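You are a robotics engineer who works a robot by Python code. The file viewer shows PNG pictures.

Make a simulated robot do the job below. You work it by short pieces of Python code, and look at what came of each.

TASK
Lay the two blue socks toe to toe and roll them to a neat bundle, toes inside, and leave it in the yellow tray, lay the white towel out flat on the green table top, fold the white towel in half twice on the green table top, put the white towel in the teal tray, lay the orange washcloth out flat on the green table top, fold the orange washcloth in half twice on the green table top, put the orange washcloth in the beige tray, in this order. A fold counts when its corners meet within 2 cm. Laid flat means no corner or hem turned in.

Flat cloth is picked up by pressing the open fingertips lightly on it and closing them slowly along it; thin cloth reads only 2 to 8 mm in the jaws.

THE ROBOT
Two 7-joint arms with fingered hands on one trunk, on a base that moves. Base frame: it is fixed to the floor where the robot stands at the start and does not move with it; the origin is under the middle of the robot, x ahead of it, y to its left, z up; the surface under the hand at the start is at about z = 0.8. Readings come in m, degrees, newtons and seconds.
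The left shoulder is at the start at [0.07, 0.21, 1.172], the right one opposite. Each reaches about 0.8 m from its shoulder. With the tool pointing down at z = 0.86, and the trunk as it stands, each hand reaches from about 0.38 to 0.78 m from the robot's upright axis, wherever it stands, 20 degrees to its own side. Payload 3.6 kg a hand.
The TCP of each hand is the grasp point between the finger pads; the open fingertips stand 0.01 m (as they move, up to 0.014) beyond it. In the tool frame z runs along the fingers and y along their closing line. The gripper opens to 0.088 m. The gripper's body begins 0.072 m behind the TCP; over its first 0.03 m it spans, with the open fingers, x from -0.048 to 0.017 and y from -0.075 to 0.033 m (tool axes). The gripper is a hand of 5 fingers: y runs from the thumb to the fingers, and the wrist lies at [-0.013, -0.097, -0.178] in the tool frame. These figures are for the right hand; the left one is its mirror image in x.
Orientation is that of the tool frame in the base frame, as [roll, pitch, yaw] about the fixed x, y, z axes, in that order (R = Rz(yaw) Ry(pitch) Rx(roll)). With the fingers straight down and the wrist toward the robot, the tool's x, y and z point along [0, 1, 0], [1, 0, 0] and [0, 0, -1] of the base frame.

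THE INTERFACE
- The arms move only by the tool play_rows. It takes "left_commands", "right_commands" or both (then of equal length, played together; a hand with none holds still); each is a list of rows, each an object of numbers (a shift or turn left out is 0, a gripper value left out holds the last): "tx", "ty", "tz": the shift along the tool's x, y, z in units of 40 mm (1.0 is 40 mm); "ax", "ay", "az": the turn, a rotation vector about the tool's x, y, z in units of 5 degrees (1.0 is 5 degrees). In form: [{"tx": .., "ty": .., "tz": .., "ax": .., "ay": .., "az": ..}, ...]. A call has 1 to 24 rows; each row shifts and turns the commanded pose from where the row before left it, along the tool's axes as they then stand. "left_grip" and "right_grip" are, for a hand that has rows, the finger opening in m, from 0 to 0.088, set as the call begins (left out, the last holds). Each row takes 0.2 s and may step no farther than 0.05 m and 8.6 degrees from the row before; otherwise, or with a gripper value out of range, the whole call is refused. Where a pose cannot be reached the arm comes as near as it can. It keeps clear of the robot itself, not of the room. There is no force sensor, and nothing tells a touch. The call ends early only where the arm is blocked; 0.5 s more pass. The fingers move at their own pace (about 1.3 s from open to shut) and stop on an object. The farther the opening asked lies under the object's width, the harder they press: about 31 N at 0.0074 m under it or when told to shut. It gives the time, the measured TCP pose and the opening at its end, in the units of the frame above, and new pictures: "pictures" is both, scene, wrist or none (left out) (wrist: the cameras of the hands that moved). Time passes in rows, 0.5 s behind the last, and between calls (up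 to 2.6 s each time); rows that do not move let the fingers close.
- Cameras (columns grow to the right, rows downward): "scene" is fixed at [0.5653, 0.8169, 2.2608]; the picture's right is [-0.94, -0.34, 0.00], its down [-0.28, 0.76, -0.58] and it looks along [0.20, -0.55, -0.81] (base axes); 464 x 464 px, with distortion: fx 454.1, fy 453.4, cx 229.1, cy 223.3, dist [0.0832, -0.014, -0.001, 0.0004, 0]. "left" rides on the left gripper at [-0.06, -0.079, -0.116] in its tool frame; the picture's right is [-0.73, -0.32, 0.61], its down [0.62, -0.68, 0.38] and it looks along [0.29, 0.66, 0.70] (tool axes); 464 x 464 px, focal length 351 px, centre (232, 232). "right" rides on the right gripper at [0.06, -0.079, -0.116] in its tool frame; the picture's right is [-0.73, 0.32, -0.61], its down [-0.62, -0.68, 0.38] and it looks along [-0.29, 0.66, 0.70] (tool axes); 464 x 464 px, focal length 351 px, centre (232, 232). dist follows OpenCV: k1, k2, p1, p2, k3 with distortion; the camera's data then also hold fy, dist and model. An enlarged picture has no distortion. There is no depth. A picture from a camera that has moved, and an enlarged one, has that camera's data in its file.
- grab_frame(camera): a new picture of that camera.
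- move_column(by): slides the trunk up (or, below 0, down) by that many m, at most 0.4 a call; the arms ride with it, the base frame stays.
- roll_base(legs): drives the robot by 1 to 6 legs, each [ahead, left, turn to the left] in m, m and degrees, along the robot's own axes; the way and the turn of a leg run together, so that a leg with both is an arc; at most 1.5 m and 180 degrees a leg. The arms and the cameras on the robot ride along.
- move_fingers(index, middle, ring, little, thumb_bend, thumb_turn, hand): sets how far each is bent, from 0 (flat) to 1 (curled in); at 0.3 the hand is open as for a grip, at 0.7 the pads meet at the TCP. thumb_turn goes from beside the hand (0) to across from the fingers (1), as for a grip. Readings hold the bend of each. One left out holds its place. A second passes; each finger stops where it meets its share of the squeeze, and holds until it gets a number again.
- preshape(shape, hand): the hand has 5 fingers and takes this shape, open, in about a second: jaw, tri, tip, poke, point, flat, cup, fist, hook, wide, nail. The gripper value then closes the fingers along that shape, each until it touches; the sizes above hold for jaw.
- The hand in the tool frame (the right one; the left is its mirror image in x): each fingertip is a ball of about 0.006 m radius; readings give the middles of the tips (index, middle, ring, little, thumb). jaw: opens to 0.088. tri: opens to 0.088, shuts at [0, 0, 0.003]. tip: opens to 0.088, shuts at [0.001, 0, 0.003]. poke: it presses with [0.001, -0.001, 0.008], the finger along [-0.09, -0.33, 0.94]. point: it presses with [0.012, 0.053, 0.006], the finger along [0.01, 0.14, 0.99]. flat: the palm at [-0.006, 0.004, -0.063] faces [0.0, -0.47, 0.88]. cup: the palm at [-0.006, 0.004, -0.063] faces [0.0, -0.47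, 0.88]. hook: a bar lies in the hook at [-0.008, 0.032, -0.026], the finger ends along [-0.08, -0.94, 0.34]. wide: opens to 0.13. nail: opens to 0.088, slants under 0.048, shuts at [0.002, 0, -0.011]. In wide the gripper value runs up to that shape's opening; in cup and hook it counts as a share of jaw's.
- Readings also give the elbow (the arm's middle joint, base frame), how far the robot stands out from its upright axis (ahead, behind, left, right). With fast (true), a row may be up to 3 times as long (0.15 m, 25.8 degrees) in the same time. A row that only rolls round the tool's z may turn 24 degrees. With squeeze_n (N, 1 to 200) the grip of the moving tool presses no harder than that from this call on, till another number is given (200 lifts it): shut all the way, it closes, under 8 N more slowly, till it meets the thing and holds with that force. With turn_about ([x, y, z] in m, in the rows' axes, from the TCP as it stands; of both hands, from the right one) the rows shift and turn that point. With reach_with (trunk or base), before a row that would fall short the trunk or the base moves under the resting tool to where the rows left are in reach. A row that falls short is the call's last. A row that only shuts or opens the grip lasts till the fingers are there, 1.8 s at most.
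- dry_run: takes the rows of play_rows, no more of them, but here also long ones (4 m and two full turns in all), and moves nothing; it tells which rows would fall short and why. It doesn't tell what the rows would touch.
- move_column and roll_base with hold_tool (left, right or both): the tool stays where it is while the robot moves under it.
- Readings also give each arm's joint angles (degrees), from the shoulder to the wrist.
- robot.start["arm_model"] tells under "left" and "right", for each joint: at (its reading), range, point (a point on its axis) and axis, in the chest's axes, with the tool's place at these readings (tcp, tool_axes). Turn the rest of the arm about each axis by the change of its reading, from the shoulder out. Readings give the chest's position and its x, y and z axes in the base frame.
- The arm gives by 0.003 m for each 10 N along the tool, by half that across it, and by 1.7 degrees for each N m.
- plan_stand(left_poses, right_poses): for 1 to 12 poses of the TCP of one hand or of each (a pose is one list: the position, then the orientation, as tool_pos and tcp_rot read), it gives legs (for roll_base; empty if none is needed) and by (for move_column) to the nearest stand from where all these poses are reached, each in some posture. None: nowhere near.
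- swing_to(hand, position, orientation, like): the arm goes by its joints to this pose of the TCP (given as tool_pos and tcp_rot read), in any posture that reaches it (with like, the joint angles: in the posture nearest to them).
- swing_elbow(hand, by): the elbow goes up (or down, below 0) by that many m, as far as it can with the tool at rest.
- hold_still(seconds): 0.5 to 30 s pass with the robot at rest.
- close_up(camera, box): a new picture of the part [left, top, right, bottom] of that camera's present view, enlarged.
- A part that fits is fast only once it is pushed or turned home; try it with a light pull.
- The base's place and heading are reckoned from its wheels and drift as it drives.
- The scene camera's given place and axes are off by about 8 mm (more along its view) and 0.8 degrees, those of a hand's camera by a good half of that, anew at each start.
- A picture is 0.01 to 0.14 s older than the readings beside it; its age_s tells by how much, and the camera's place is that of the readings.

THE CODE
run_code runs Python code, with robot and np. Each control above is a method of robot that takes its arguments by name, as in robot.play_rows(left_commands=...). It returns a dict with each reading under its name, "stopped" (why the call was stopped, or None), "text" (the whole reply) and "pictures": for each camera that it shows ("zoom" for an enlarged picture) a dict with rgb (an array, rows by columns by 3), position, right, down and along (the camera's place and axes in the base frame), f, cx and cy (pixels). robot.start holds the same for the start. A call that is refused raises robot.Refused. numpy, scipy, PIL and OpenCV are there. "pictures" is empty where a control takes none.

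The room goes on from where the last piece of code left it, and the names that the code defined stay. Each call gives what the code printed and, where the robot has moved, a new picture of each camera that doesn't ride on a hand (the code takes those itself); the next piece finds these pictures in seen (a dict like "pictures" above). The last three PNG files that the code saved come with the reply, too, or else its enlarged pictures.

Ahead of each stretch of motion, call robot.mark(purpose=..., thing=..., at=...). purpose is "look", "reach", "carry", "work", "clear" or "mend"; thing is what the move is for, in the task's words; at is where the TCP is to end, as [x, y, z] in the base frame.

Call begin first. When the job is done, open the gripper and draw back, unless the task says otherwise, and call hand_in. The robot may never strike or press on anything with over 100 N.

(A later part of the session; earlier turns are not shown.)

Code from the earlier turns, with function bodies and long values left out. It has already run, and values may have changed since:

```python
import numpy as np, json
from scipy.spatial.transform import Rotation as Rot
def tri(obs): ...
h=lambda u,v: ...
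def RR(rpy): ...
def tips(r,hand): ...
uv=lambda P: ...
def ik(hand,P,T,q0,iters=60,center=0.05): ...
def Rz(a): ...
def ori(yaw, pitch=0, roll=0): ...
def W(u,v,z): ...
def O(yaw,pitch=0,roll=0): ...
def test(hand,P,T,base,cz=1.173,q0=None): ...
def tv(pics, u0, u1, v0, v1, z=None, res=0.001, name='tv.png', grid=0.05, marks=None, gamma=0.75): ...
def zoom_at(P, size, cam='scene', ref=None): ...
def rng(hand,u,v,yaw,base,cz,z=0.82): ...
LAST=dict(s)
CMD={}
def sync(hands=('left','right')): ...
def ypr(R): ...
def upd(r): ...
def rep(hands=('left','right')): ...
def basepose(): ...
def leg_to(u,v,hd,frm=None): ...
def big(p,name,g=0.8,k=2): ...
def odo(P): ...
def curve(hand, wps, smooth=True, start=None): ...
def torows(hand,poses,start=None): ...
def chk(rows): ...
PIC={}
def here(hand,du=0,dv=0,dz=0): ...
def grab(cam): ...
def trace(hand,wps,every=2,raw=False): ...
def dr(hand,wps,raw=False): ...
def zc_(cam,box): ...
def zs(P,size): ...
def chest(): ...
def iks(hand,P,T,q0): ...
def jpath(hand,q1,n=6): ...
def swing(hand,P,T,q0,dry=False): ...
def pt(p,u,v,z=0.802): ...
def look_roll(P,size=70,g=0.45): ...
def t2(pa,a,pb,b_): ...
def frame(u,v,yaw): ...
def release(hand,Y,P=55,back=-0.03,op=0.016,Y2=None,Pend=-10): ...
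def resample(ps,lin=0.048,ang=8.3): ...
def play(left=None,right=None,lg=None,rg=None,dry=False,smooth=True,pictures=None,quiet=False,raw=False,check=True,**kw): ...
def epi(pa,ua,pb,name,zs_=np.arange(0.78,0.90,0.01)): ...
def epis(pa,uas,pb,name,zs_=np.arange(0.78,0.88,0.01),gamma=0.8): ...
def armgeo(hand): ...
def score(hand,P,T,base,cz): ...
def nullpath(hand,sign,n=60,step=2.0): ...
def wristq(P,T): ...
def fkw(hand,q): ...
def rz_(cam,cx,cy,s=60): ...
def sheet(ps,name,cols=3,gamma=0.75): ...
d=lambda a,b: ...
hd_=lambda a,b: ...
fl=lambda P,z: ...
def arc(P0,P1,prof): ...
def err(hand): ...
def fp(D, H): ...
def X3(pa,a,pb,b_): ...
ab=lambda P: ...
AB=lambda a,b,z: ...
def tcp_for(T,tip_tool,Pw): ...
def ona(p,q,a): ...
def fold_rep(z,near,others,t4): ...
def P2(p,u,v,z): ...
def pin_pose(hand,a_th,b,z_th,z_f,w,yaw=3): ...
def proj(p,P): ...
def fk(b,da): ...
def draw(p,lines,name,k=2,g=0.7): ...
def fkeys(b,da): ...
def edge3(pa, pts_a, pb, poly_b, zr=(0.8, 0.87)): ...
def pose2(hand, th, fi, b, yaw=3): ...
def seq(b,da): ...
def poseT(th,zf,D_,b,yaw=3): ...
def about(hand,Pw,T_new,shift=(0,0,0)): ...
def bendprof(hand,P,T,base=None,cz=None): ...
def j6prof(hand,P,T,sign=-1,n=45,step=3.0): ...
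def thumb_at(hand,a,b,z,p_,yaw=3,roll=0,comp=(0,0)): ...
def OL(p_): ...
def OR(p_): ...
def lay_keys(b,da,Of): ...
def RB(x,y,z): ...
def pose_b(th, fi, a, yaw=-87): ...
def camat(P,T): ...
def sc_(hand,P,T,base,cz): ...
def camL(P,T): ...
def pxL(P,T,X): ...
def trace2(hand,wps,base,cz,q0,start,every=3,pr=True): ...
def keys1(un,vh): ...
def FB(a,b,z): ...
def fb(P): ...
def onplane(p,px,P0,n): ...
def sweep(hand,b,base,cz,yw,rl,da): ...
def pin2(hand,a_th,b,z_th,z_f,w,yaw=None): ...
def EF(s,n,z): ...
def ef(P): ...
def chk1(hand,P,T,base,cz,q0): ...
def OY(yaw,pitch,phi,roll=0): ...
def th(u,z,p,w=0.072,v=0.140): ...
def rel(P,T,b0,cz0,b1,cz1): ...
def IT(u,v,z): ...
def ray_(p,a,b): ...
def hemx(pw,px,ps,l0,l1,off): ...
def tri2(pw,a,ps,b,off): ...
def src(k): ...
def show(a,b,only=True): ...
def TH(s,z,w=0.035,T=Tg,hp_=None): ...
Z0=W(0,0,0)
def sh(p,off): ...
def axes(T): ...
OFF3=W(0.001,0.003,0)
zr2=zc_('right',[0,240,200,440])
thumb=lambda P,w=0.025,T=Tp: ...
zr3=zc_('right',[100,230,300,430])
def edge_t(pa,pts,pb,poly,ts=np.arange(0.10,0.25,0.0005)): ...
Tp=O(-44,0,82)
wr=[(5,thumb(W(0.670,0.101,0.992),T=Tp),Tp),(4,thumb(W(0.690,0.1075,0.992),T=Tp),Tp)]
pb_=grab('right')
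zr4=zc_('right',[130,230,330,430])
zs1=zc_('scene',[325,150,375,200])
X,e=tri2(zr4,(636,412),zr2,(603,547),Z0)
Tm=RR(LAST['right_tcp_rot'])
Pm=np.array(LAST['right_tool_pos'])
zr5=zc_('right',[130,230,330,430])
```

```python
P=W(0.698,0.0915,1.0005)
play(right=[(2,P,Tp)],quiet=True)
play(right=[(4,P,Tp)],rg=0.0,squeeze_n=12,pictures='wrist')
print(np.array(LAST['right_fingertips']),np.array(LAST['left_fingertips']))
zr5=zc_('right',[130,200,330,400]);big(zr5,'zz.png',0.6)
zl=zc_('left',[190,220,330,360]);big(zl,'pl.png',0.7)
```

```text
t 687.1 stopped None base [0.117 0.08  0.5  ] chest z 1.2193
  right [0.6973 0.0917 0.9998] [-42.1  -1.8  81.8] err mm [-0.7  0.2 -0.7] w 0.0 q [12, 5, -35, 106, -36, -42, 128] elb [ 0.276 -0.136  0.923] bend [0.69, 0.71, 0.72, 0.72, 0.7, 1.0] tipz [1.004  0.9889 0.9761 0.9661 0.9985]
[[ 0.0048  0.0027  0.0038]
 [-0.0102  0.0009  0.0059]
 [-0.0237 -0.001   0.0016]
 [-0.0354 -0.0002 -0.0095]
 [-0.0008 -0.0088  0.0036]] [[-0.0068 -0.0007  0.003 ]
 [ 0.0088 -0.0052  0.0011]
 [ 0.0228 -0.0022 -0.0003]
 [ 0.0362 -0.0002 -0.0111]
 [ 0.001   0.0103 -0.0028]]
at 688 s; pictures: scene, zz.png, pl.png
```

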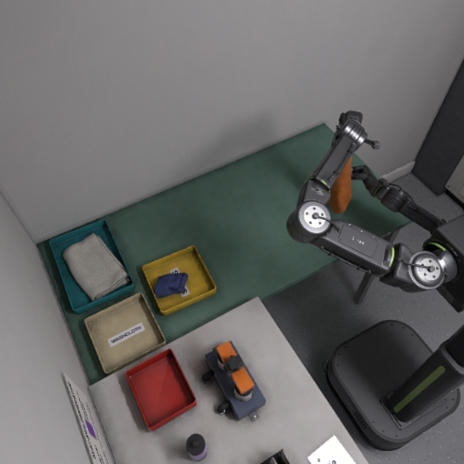

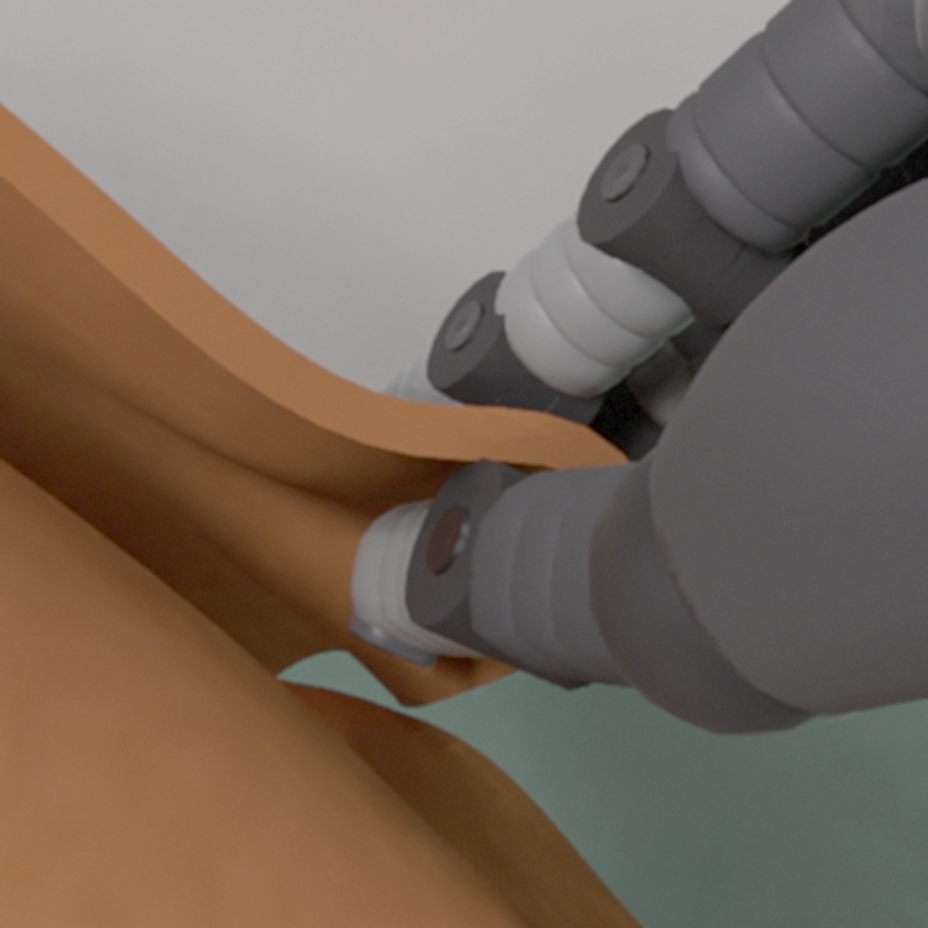

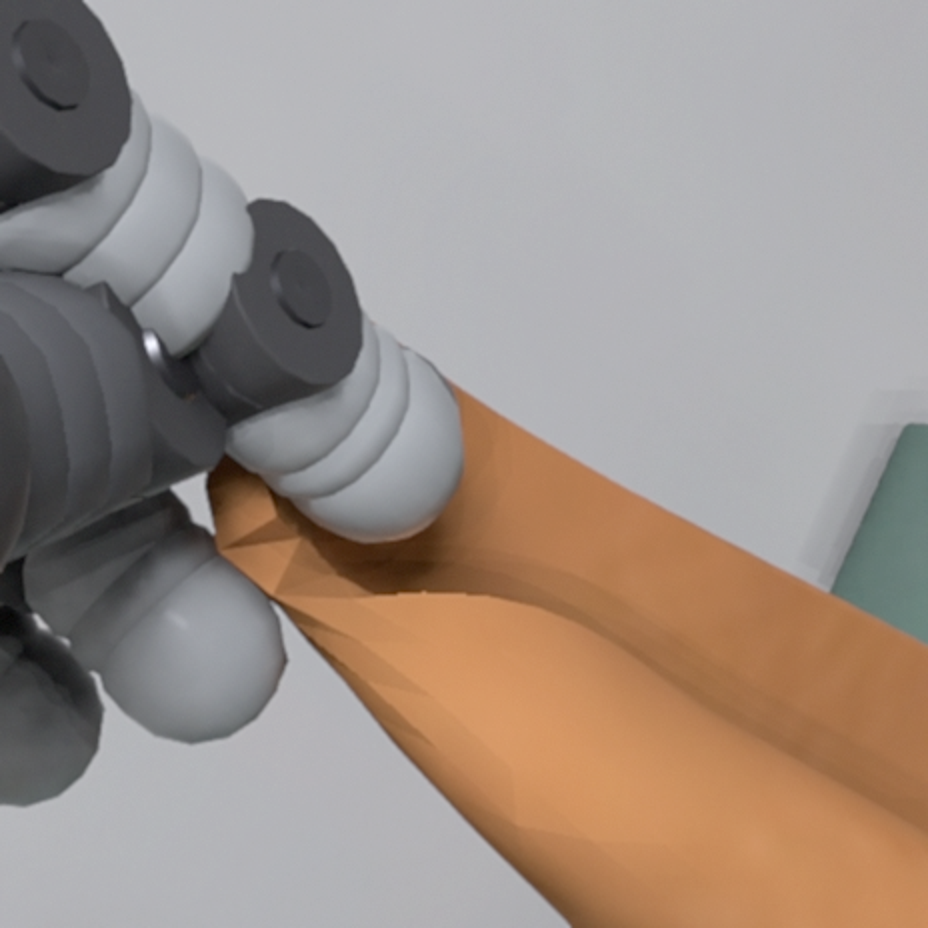

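```python
from scipy.spatial.transform import Slerp
PL,TL=CMD['left'];PR,TR=CMD['right'];print(np.linalg.norm(PL-PR),np.linalg.norm(tips(LAST,'left')[0]-tips(LAST,'right')[0]))
vc=0.085
PL1,TL1=W(0.79,vc+0.117,1.11),O(-70,-12,18);PR1,TR1=W(0.79,vc-0.117,1.11),O(0,-30,0)
SL=Slerp([0,1],Rot.from_matrix([TL,TL1]));SR=Slerp([0,1],Rot.from_matrix([TR,TR1]))
d0=PL-PR;d1=PL1-PR1;wl=[];wr=[]
for s in (0.25,0.5,0.75,1.0):
    dd=(1-s)*d0+s*d1;dd*=(0.230 if s<1 else 0.234)/np.linalg.norm(dd)
    m=(1-s)*(PL+PR)/2+s*(PL1+PR1)/2+W(0,0,0.02*np.sin(np.pi*s))
    wl.append((5,m+dd/2,SL(s).as_matrix()));wr.append((5,m-dd/2,SR(s).as_matrix()))
wl2=[(4,W(0.745,vc+0.117,1.03),O(-70,-12,20)),(6,W(0.63,vc+0.117,0.915),O(-72,-10,24)),(6,W(0.525,vc+0.117,0.825),O(-75,-8,26))]
wr2=[(4,W(0.745,vc-0.117,1.03),O(0,-34,0)),(6,W(0.63,vc-0.117,0.915),O(0,-40,0)),(6,W(0.53,vc-0.117,0.828),O(0,-45,0))]
trace('left',wl+wl2,4);trace('right',wr+wr2,4)
play(left=wl,right=wr,dry=True)
```

```text
0.2391788034086634 0.23212369836394162
4 [105.  45. -84.  99.  91. -46.   9.] 0.0 0.0 elb [0.418 0.49  1.283] wr [0.599 0.273 1.361]
8 [100.  44. -79.  92.  96. -50.  -8.] 0.0 0.0 elb [0.425 0.487 1.264] wr [0.627 0.295 1.354]
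12 [ 94.  43. -76.  85. 100. -52. -23.] 0.0 0.0 elb [0.432 0.481 1.244] wr [0.655 0.312 1.33 ]
16 [ 89.  39. -74.  78. 101. -53. -37.] 0.0 0.0 elb [0.444 0.467 1.223] wr [0.685 0.317 1.296]
20 [ 85.  35. -73.  70. 102. -54. -50.] 0.0 0.0 elb [0.457 0.446 1.204] wr [0.711 0.314 1.26 ]
24 [ 75.  43. -74.  87.  92. -44. -43.] 0.0 0.0 elb [0.425 0.483 1.162] wr [0.662 0.312 1.179]
28 [ 63.  52. -77. 105.  73. -34. -30.] 0.0 0.0 elb [0.38  0.518 1.13 ] wr [0.583 0.308 1.1  ]
32 [ 48.  57. -76. 116.  49. -30. -18.] 0.0 0.0 elb [0.335 0.535 1.096] wr [0.505 0.305 1.033]
36 [ 30.  59. -72. 121.  28. -28. -11.] 0.0 0.0 elb [0.289 0.54  1.065] wr [0.436 0.303 0.977]
4 [ 19.  10. -32. 109. -20. -49. 104.] 0.0 0.0 elb [ 0.315 -0.165  0.939] wr [ 0.528 -0.002  1.057]
8 [ 28.  17. -32. 111.  -8. -58.  87.] 0.0 0.0 elb [ 0.354 -0.2    0.968] wr [ 0.551 -0.032  1.105]
12 [ 38.  22. -35. 109.   2. -66.  73.] 0.0 0.0 elb [ 0.391 -0.229  1.007] wr [ 0.573 -0.051  1.151]
16 [ 53.  29. -46. 105.  10. -70.  66.] 0.0 0.0 elb [ 0.426 -0.258  1.067] wr [ 0.596 -0.054  1.191]
20 [ 72.  34. -66.  99.  19. -70.  63.] 0.0 0.0 elb [ 0.452 -0.277  1.147] wr [ 0.617 -0.045  1.216]
24 [ 65.  40. -77. 109.   3. -69.  80.] 0.0 0.0 elb [ 0.426 -0.302  1.12 ] wr [ 0.565 -0.045  1.123]
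28 [ 38.  41. -68. 118. -22. -70.  80.] 0.0 0.0 elb [ 0.356 -0.308  1.031] wr [ 0.484 -0.045  1.031]
32 [  5.  35. -51. 119. -49. -59.  78.] 0.0 0.0 elb [ 0.236 -0.284  0.958] wr [ 0.404 -0.045  0.952]
36 [-12.  30. -46. 114. -74. -51.  92.] 0.0 0.0 elb [ 0.154 -0.265  0.947] wr [ 0.336 -0.045  0.885]
20 rows: every row is in reach
at 688 s; pictures: scene
```

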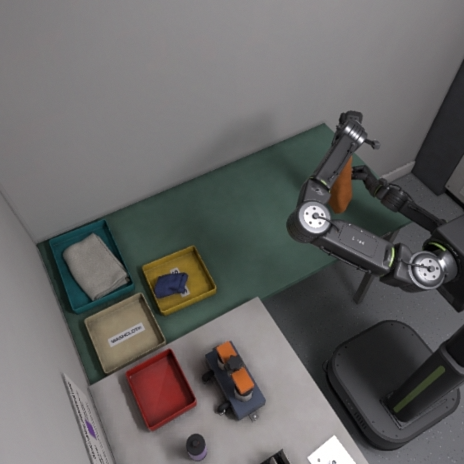

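```python
robot.mark(purpose='work',thing='orange washcloth',at=list(PR1))
play(left=wl,right=wr,pictures='wrist')
big(PIC['left'],'pl.png',0.7);big(PIC['right'],'pr.png',0.7)
zw=zc_('scene',[270,85,400,215]);big(zw,'zw.png',0.7)
```

```text
t 692.5 stopped None base [0.117 0.08  0.5  ] chest z 1.2184
  left [0.7896 0.2012 1.1108] [-70.  -12.1  18.1] err mm [-0.4 -0.8  0.8] w 0.0 q [92, 37, -85, 71, 111, -49, -51] elb [0.452 0.453 1.231] bend [0.71, 0.74, 0.72, 0.72, 0.7, 1.0] tipz [1.1058 1.1115 1.1177 1.1323 1.1158]
  right [ 0.7892 -0.0326  1.1128] [ -0.1 -30.4  -0.3] err mm [-0.8 -0.6  2.8] w 0.0 q [67, 32, -59, 100, 16, -72, 58] elb [ 0.451 -0.269  1.122] bend [0.69, 0.71, 0.72, 0.72, 0.7, 1.0] tipz [1.1111 1.1088 1.111  1.1211 1.1053]
at 693 s; pictures: scene, pl.png, pr.png, zw.png
```

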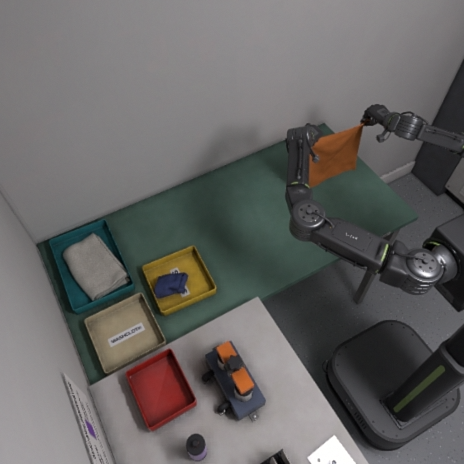

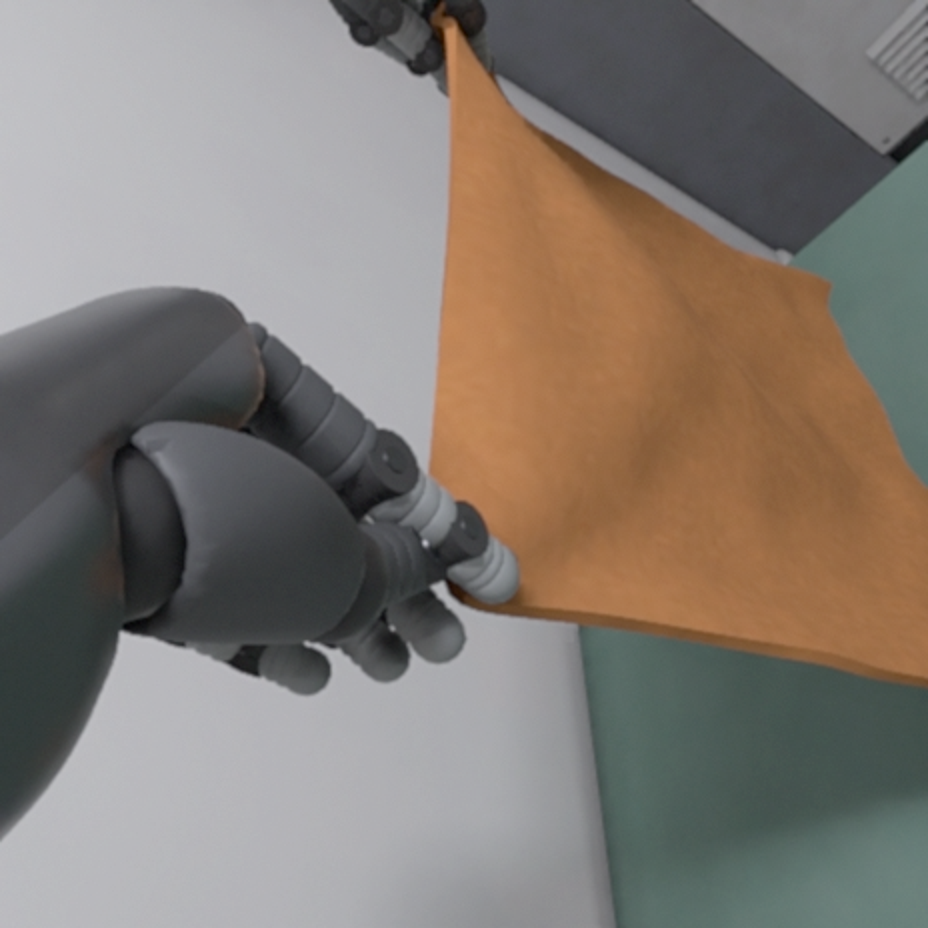

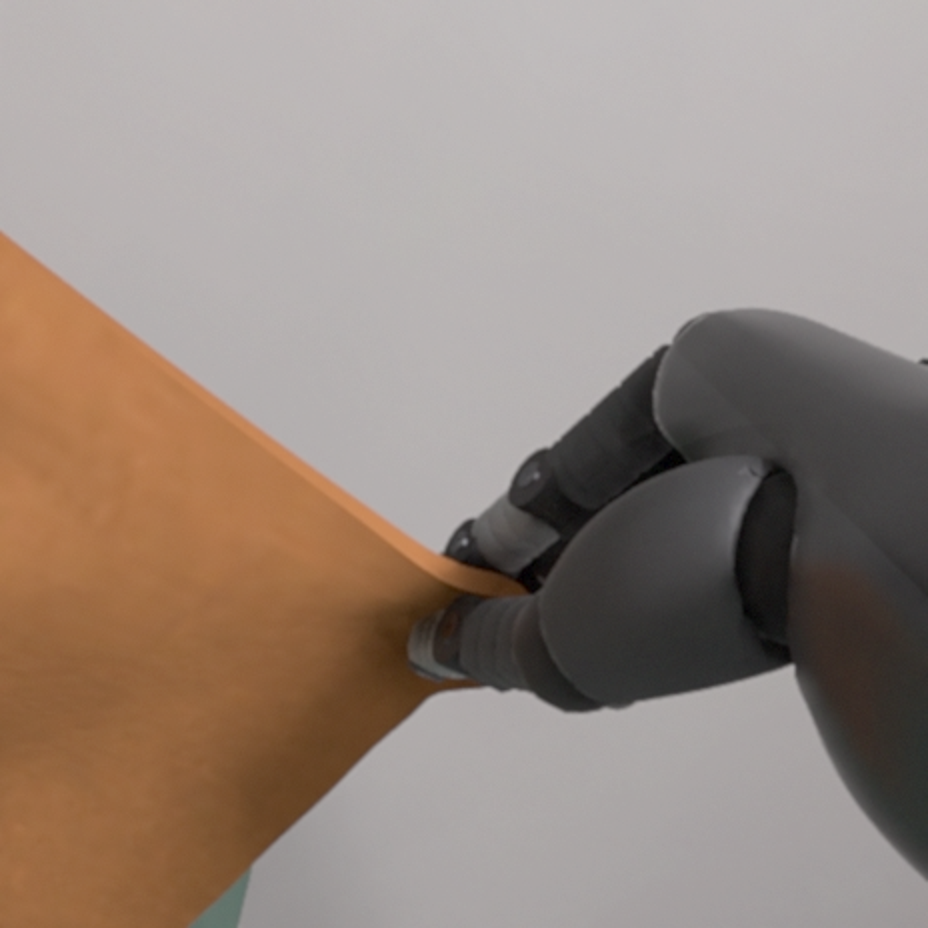

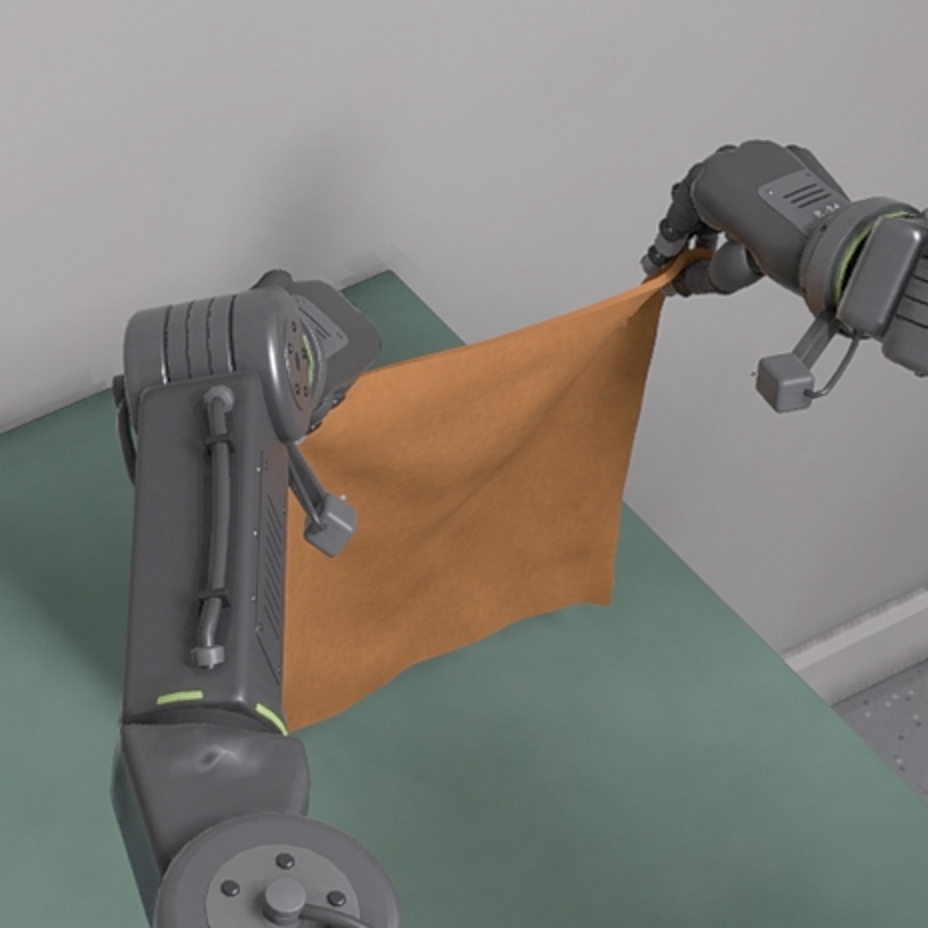

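```python
pl=grab('left');zw2=zc_('scene',[270,85,400,215]);big(zw2,'zw.png',0.7);big(pl,'pl.png',0.7)
print(tri2(PIC['left'],(830,283),sh(zw,OFF3),(610,604),Z0))
wl2=[(3,W(0.778,vc+0.117,1.055),O(-70,-12,19)),(4,W(0.71,vc+0.117,0.975),O(-71,-11,21)),(4,W(0.62,vc+0.117,0.895),O(-72,-10,24)),(4,W(0.555,vc+0.117,0.845),O(-74,-8,26))]
wr2=[(3,W(0.78,vc-0.117,1.052),O(0,-32,0)),(4,W(0.714,vc-0.117,0.972),O(0,-35,0)),(4,W(0.627,vc-0.117,0.892),O(0,-39,0)),(4,W(0.563,vc-0.117,0.845),O(0,-43,0))]
play(left=wl2,right=wr2,dry=True)
```

```text
(array([ 0.803, -0.09 ,  0.811]), np.float64(0.0079))
15 rows: every row is in reach
at 695 s; pictures: scene, zw.png, pl.png
```

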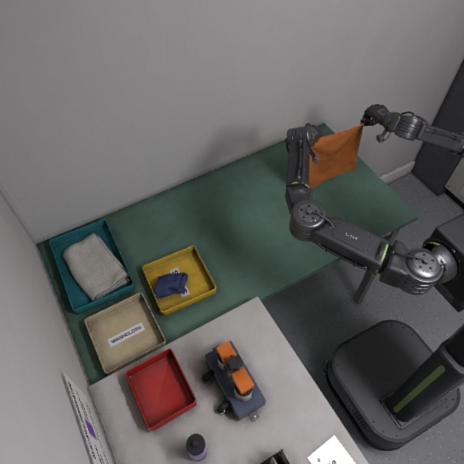

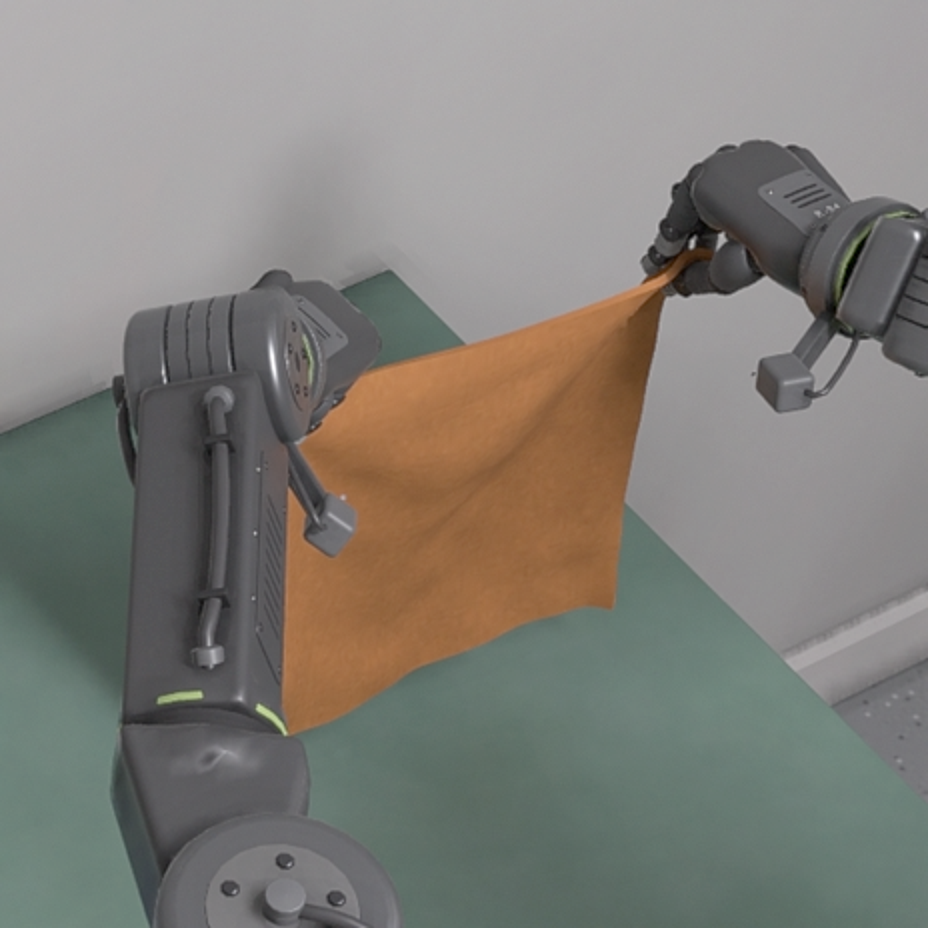

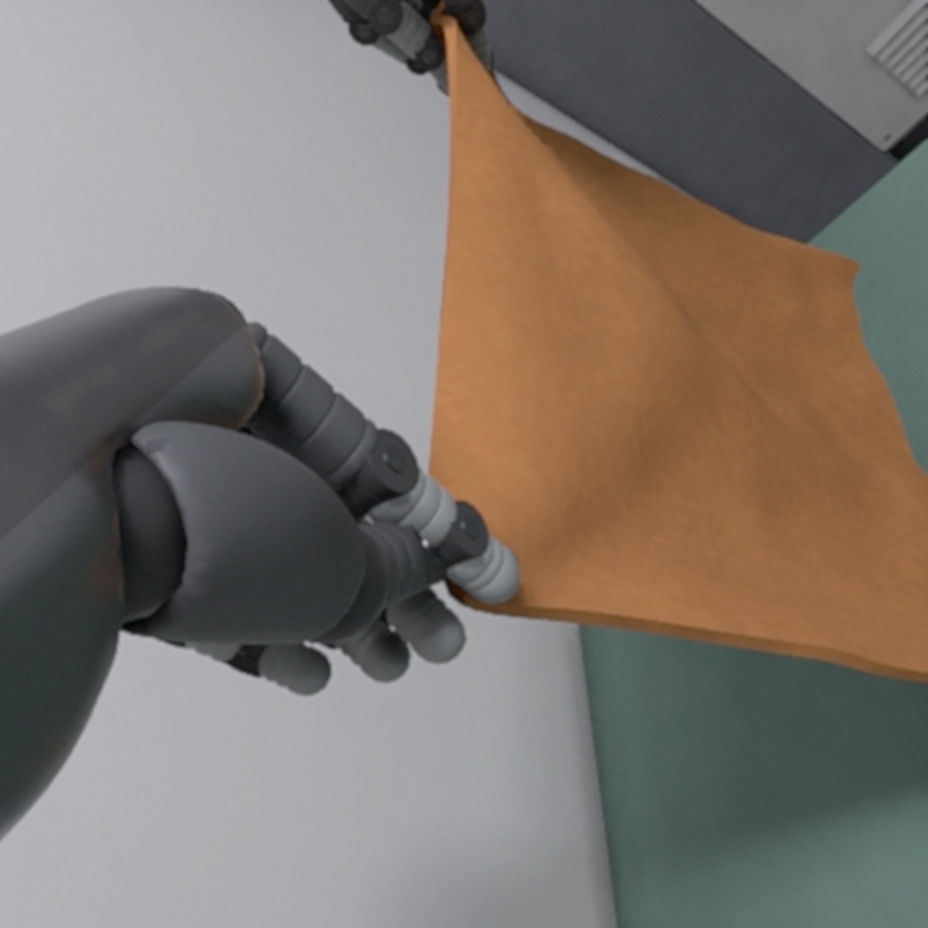

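```python
robot.mark(purpose='work',thing='orange washcloth',at=list(W(0.535,vc-0.117,0.828)))
play(left=wl2,right=wr2,pictures='wrist')
big(PIC['left'],'pl.png',0.7);big(PIC['right'],'pr.png',0.7)
zw=zc_('scene',[290,135,410,255]);big(zw,'zw.png',0.7)
```

```text
t 698.6 stopped None base [0.117 0.08  0.5  ] chest z 1.2177
  left [0.5549 0.2043 0.8459] [-73.9  -8.2  26.2] err mm [-0.1  2.3  0.9] w 0.0 q [51, 59, -90, 120, 26, -25, 2] elb [0.332 0.538 1.105] bend [0.71, 0.74, 0.72, 0.72, 0.7, 1.0] tipz [0.8401 0.8481 0.856  0.8717 0.8501]
  right [ 0.563  -0.0339  0.8452] [ -0.  -43.3   0. ] err mm [-0.  -1.9  0.2] w 0.0 q [14, 41, -71, 116, -57, -69, 96] elb [ 0.263 -0.309  0.978] bend [0.69, 0.71, 0.72, 0.72, 0.7, 1.0] tipz [0.8444 0.8419 0.8433 0.852  0.8371]
at 699 s; pictures: scene, pl.png, pr.png, zw.png
```

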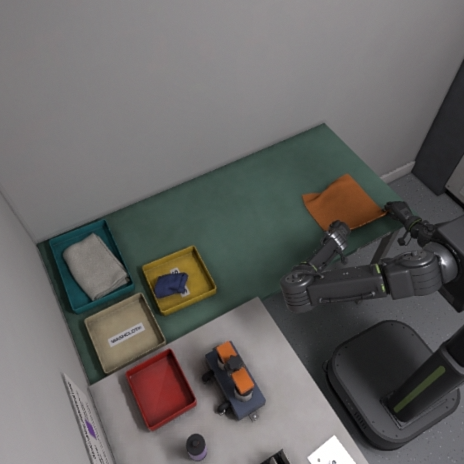

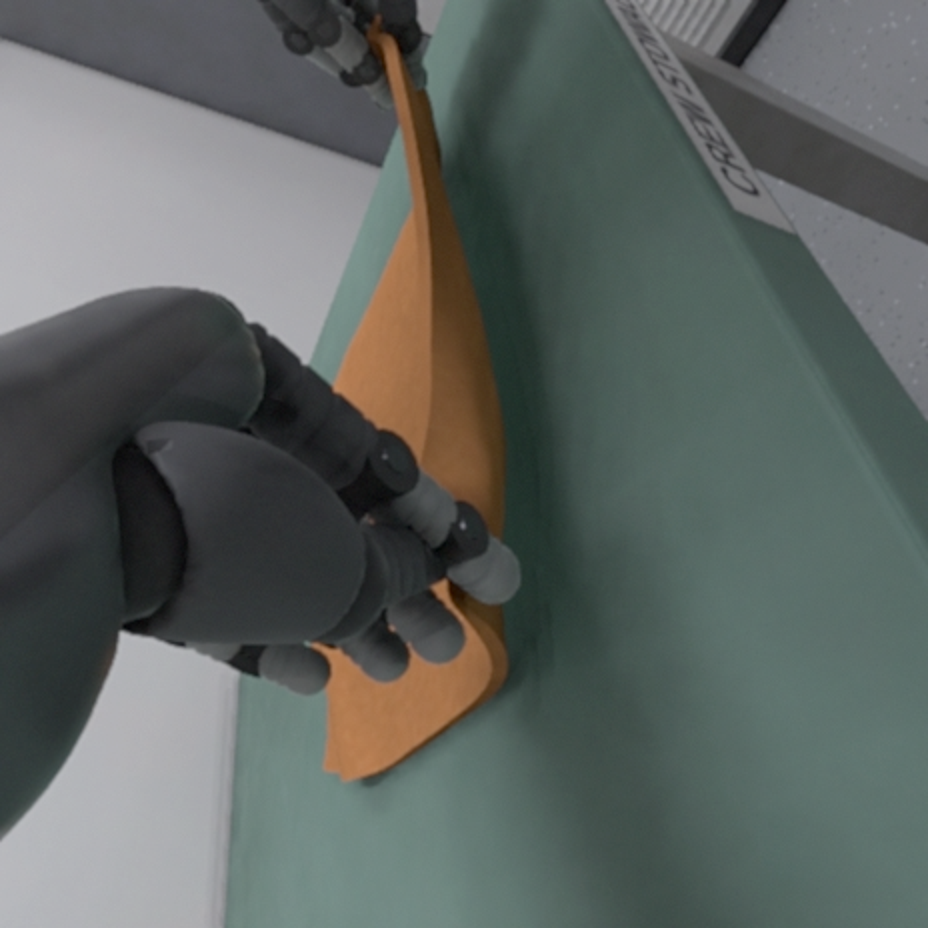

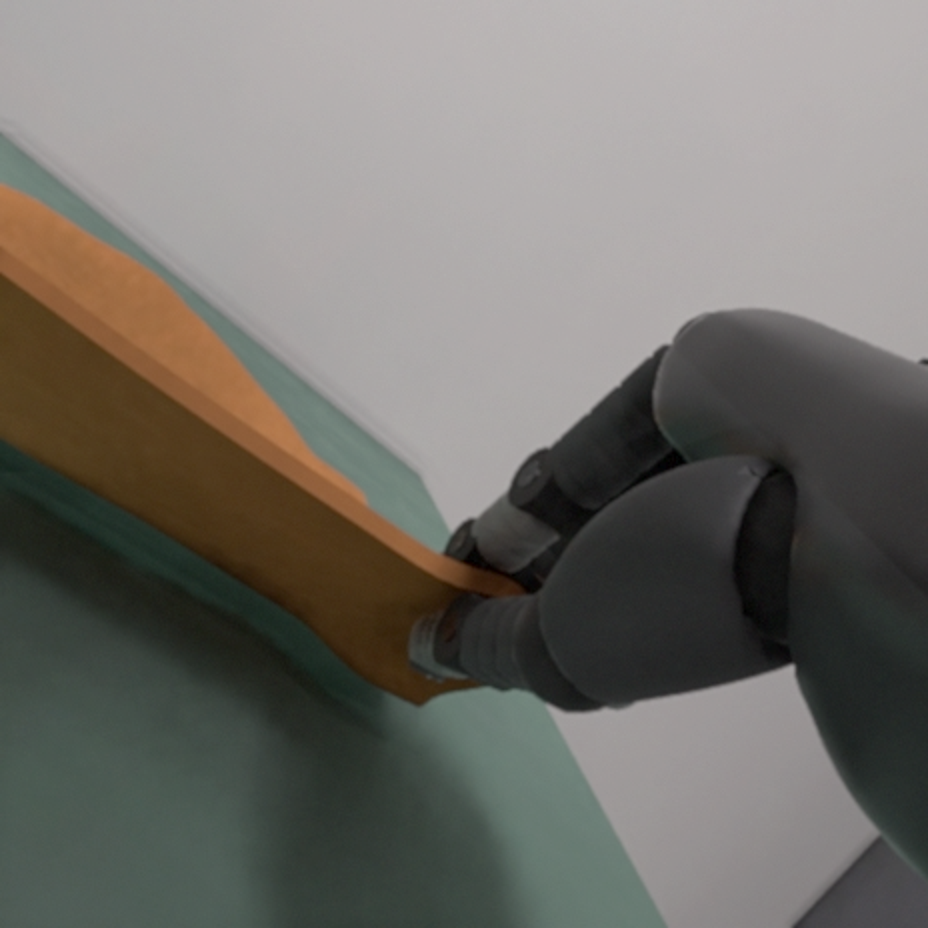

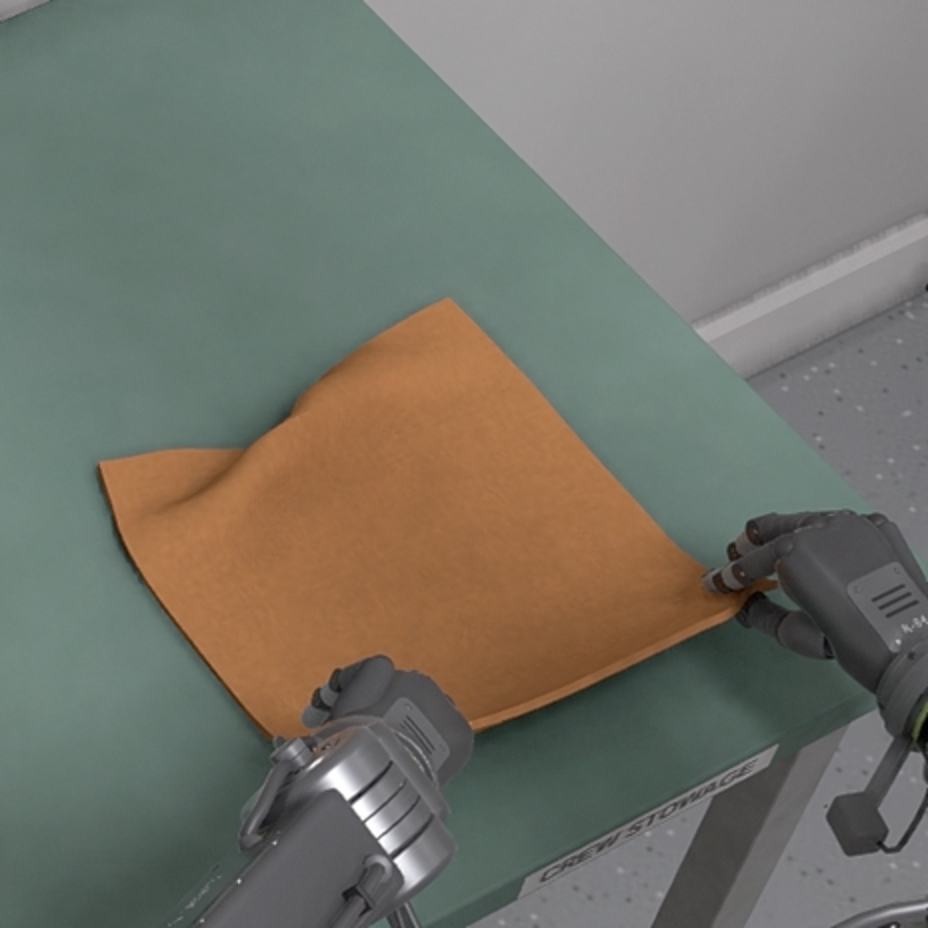

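```python
zs_=sh(zw,OFF3)
for a,b,z in [(100,462,0.803),(170,448,0.803),(245,450,0.805),(295,415,0.82),(320,380,0.818),(380,335,0.81),(448,298,0.803),(680,548,0.803),(270,738,0.803)]: print(uv(P2(zs_,a,b,z)))
print('edge',[uv(P2(zs_,a,b,0.799)) for a,b in [(440,905),(520,872),(780,735),(870,700)]])
z2=zc_('scene',[298,168,356,226]);big(z2,'z2.png',0.6)
zl=zc_('left',[130,290,260,420]);big(zl,'pl.png',0.7)
```

```text
[0.805 0.175 0.803]
[0.795 0.138 0.803]
[0.773 0.105 0.805]
[0.771 0.078 0.82 ]
[0.785 0.05  0.818]
[ 0.8   -0.002  0.81 ]
[ 0.808 -0.055  0.803]
[ 0.611 -0.053  0.803]
[0.617 0.202 0.803]
edge [array([0.499, 0.186, 0.799]), array([0.495, 0.14 , 0.799]), array([ 0.496, -0.023,  0.799]), array([ 0.491, -0.077,  0.799])]
at 699 s; pictures: z2.png, pl.png
```

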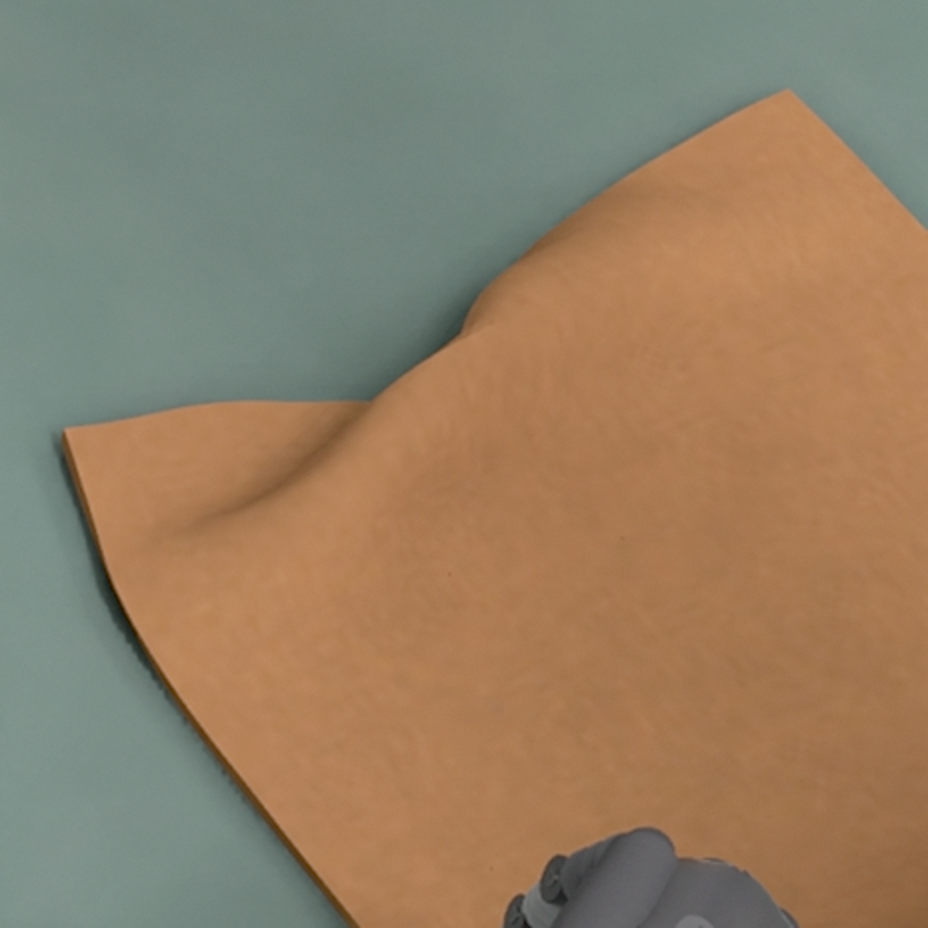

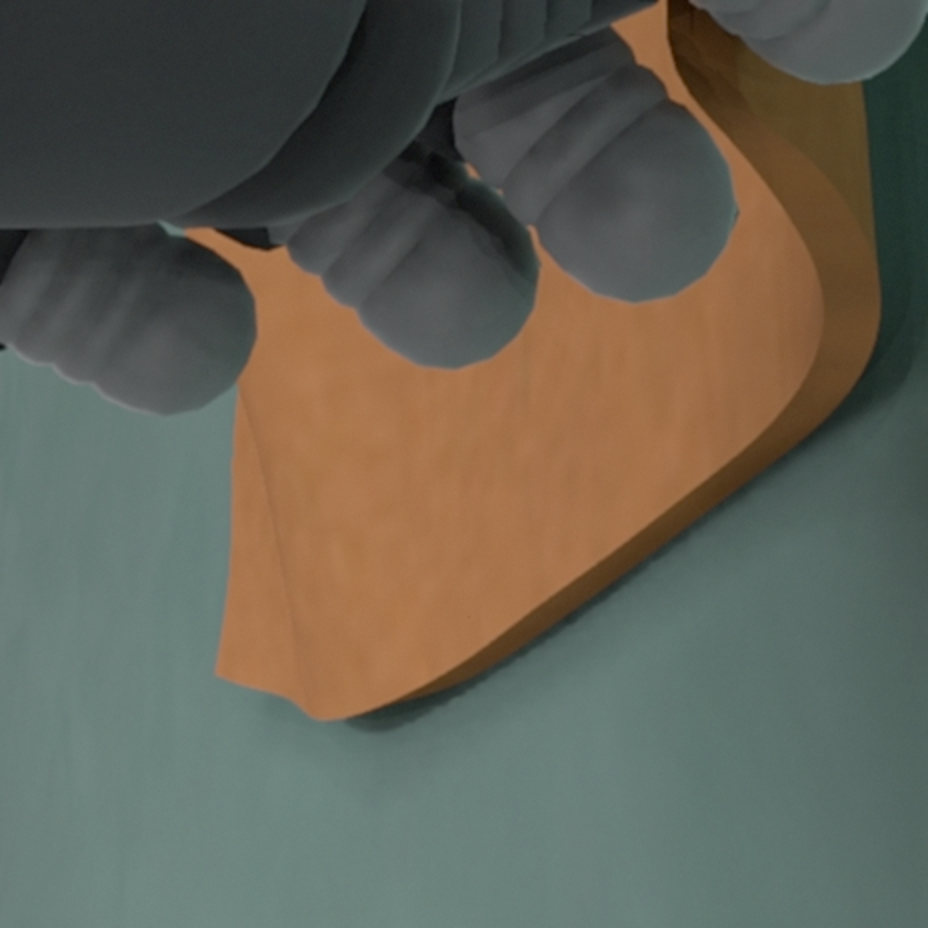

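```python
def LR(path):
    wl=[(n,W(u,vc+0.118,z+0.002),O(-70-4*k,-12+4*k,18+8*k)) for n,u,z,k in path]
    wr=[(n,W(u+0.002+0.005*k,vc-0.118,z),O(0,-32-12*k,0)) for n,u,z,k in path]
    return wl,wr
wl,wr=LR([(4,0.63,0.93,0.6),(5,0.75,1.04,0.2),(5,0.865,1.095,0)])
wl2,wr2=LR([(2,0.85,1.076,0),(3,0.80,1.045,0.1),(3,0.73,0.99,0.3),(4,0.63,0.905,0.6),(4,0.555,0.846,0.9)])
play(left=wl+wl2,right=wr+wr2,dry=True)
robot.mark(purpose='mend',thing='orange washcloth',at=list(wr2[-1][1]))
play(left=wl+wl2,right=wr+wr2,pictures='wrist')
big(PIC['left'],'pl.png',0.7);big(PIC['right'],'pr.png',0.7)
zw=zc_('scene',[290,135,410,255]);big(zw,'zw.png',0.7)
```

```text
30 rows: every row is in reach
t 706.2 stopped None base [0.117 0.08  0.5  ] chest z 1.2197
  left [0.5536 0.2031 0.8471] [-74.   -8.3  25.4] err mm [-1.4  0.1 -0.9] w 0.0 q [52, 60, -91, 120, 27, -25, 2] elb [0.33  0.542 1.106] bend [0.71, 0.74, 0.72, 0.72, 0.7, 1.0] tipz [0.8414 0.8492 0.8569 0.8725 0.8514]
  right [ 0.5617 -0.0333  0.8457] [ -0.1 -43.    0.2] err mm [ 0.2 -0.3 -0.3] w 0.0 q [11, 40, -68, 116, -57, -68, 94] elb [ 0.252 -0.305  0.975] bend [0.69, 0.71, 0.72, 0.72, 0.7, 1.0] tipz [0.8449 0.8423 0.8438 0.8524 0.8376]
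at 706 s; pictures: scene, pl.png, pr.png, zw.png
```

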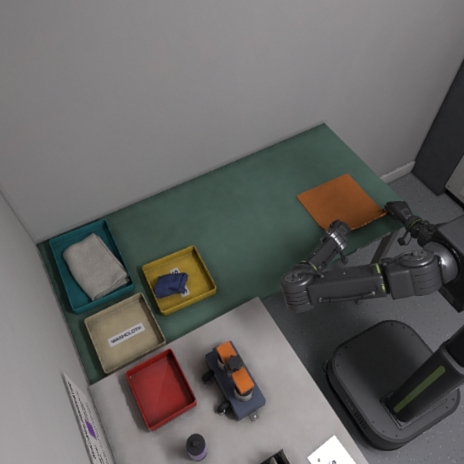

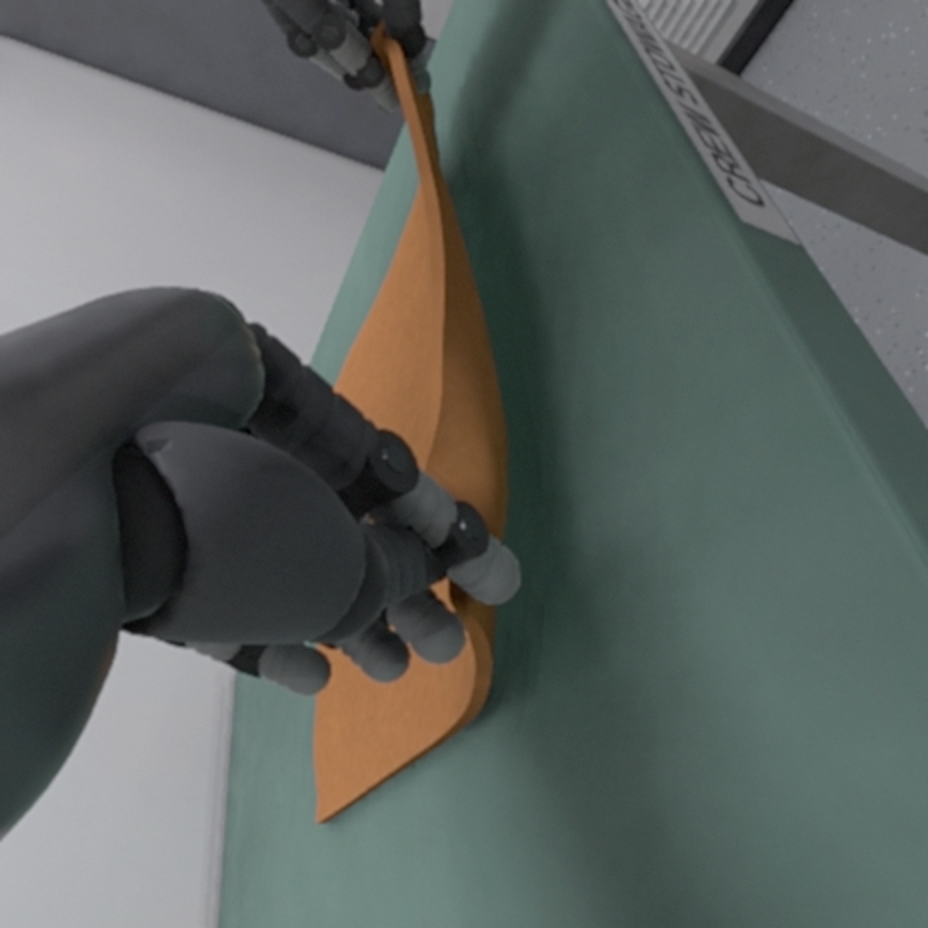

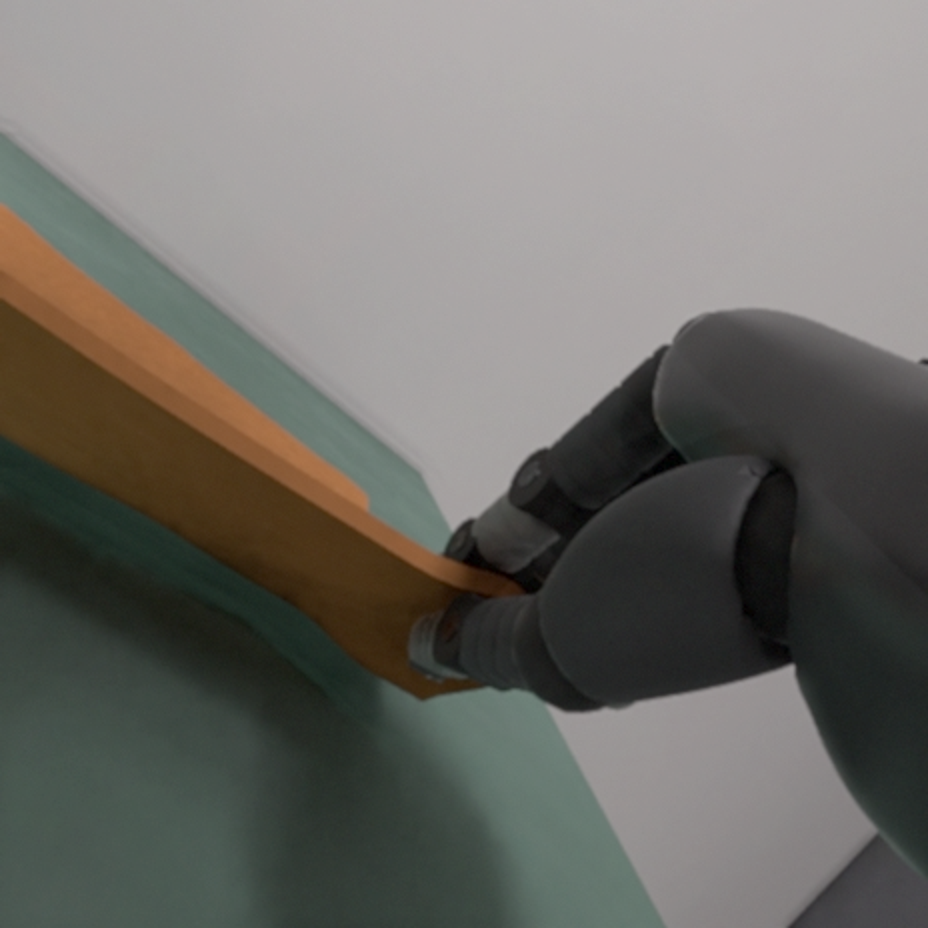

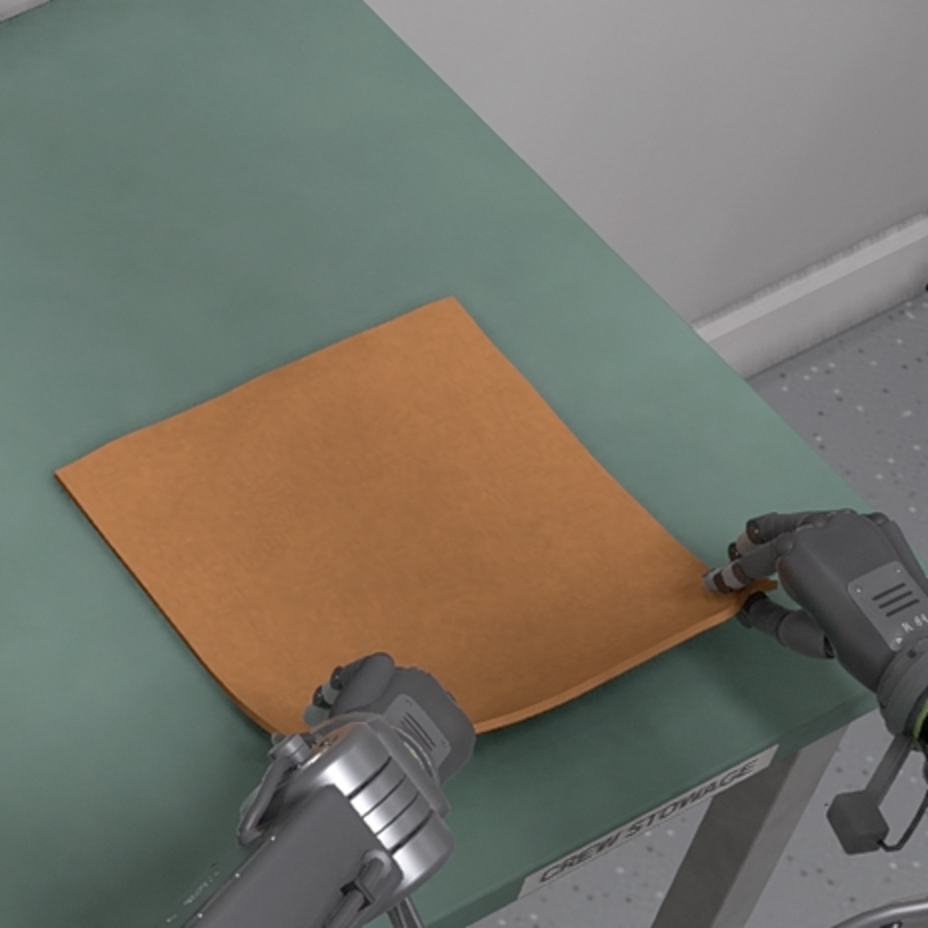

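```python
zs_=sh(zw,OFF3)
FLc,FRc=P2(zs_,55,471,0.8035),P2(zs_,453,297,0.8035);print(uv(FLc),uv(FRc),np.linalg.norm(FLc-FRc))
print([uv(P2(zs_,a,b,0.8035)) for a,b in [(200,660),(640,500)]])
print('left cam far-left',uv(P2(PIC['left'],319,819,0.8035)),'table edge',[uv(P2(PIC['left'],a,b,0.799)) for a,b in [(742,222),(928,580)]])
print([uv(t) for t in tips(LAST,'left')],[uv(t) for t in tips(LAST,'right')])
```

```text
[0.812 0.2   0.804] [ 0.807 -0.058  0.804] 0.25740987342274896
[array([0.674, 0.205, 0.804]), array([ 0.646, -0.056,  0.804])]
left cam far-left [0.811 0.199 0.804] table edge [array([0.49 , 0.138, 0.799]), array([0.492, 0.226, 0.799])]
[array([0.549, 0.202, 0.841]), array([0.561, 0.21 , 0.849]), array([0.573, 0.211, 0.857]), array([0.58 , 0.213, 0.873]), array([0.555, 0.193, 0.851])] [array([ 0.566, -0.029,  0.845]), array([ 0.566, -0.044,  0.842]), array([ 0.562, -0.057,  0.844]), array([ 0.555, -0.069,  0.852]), array([ 0.559, -0.033,  0.838])]
at 706 s; pictures: none, as the robot has not moved
```

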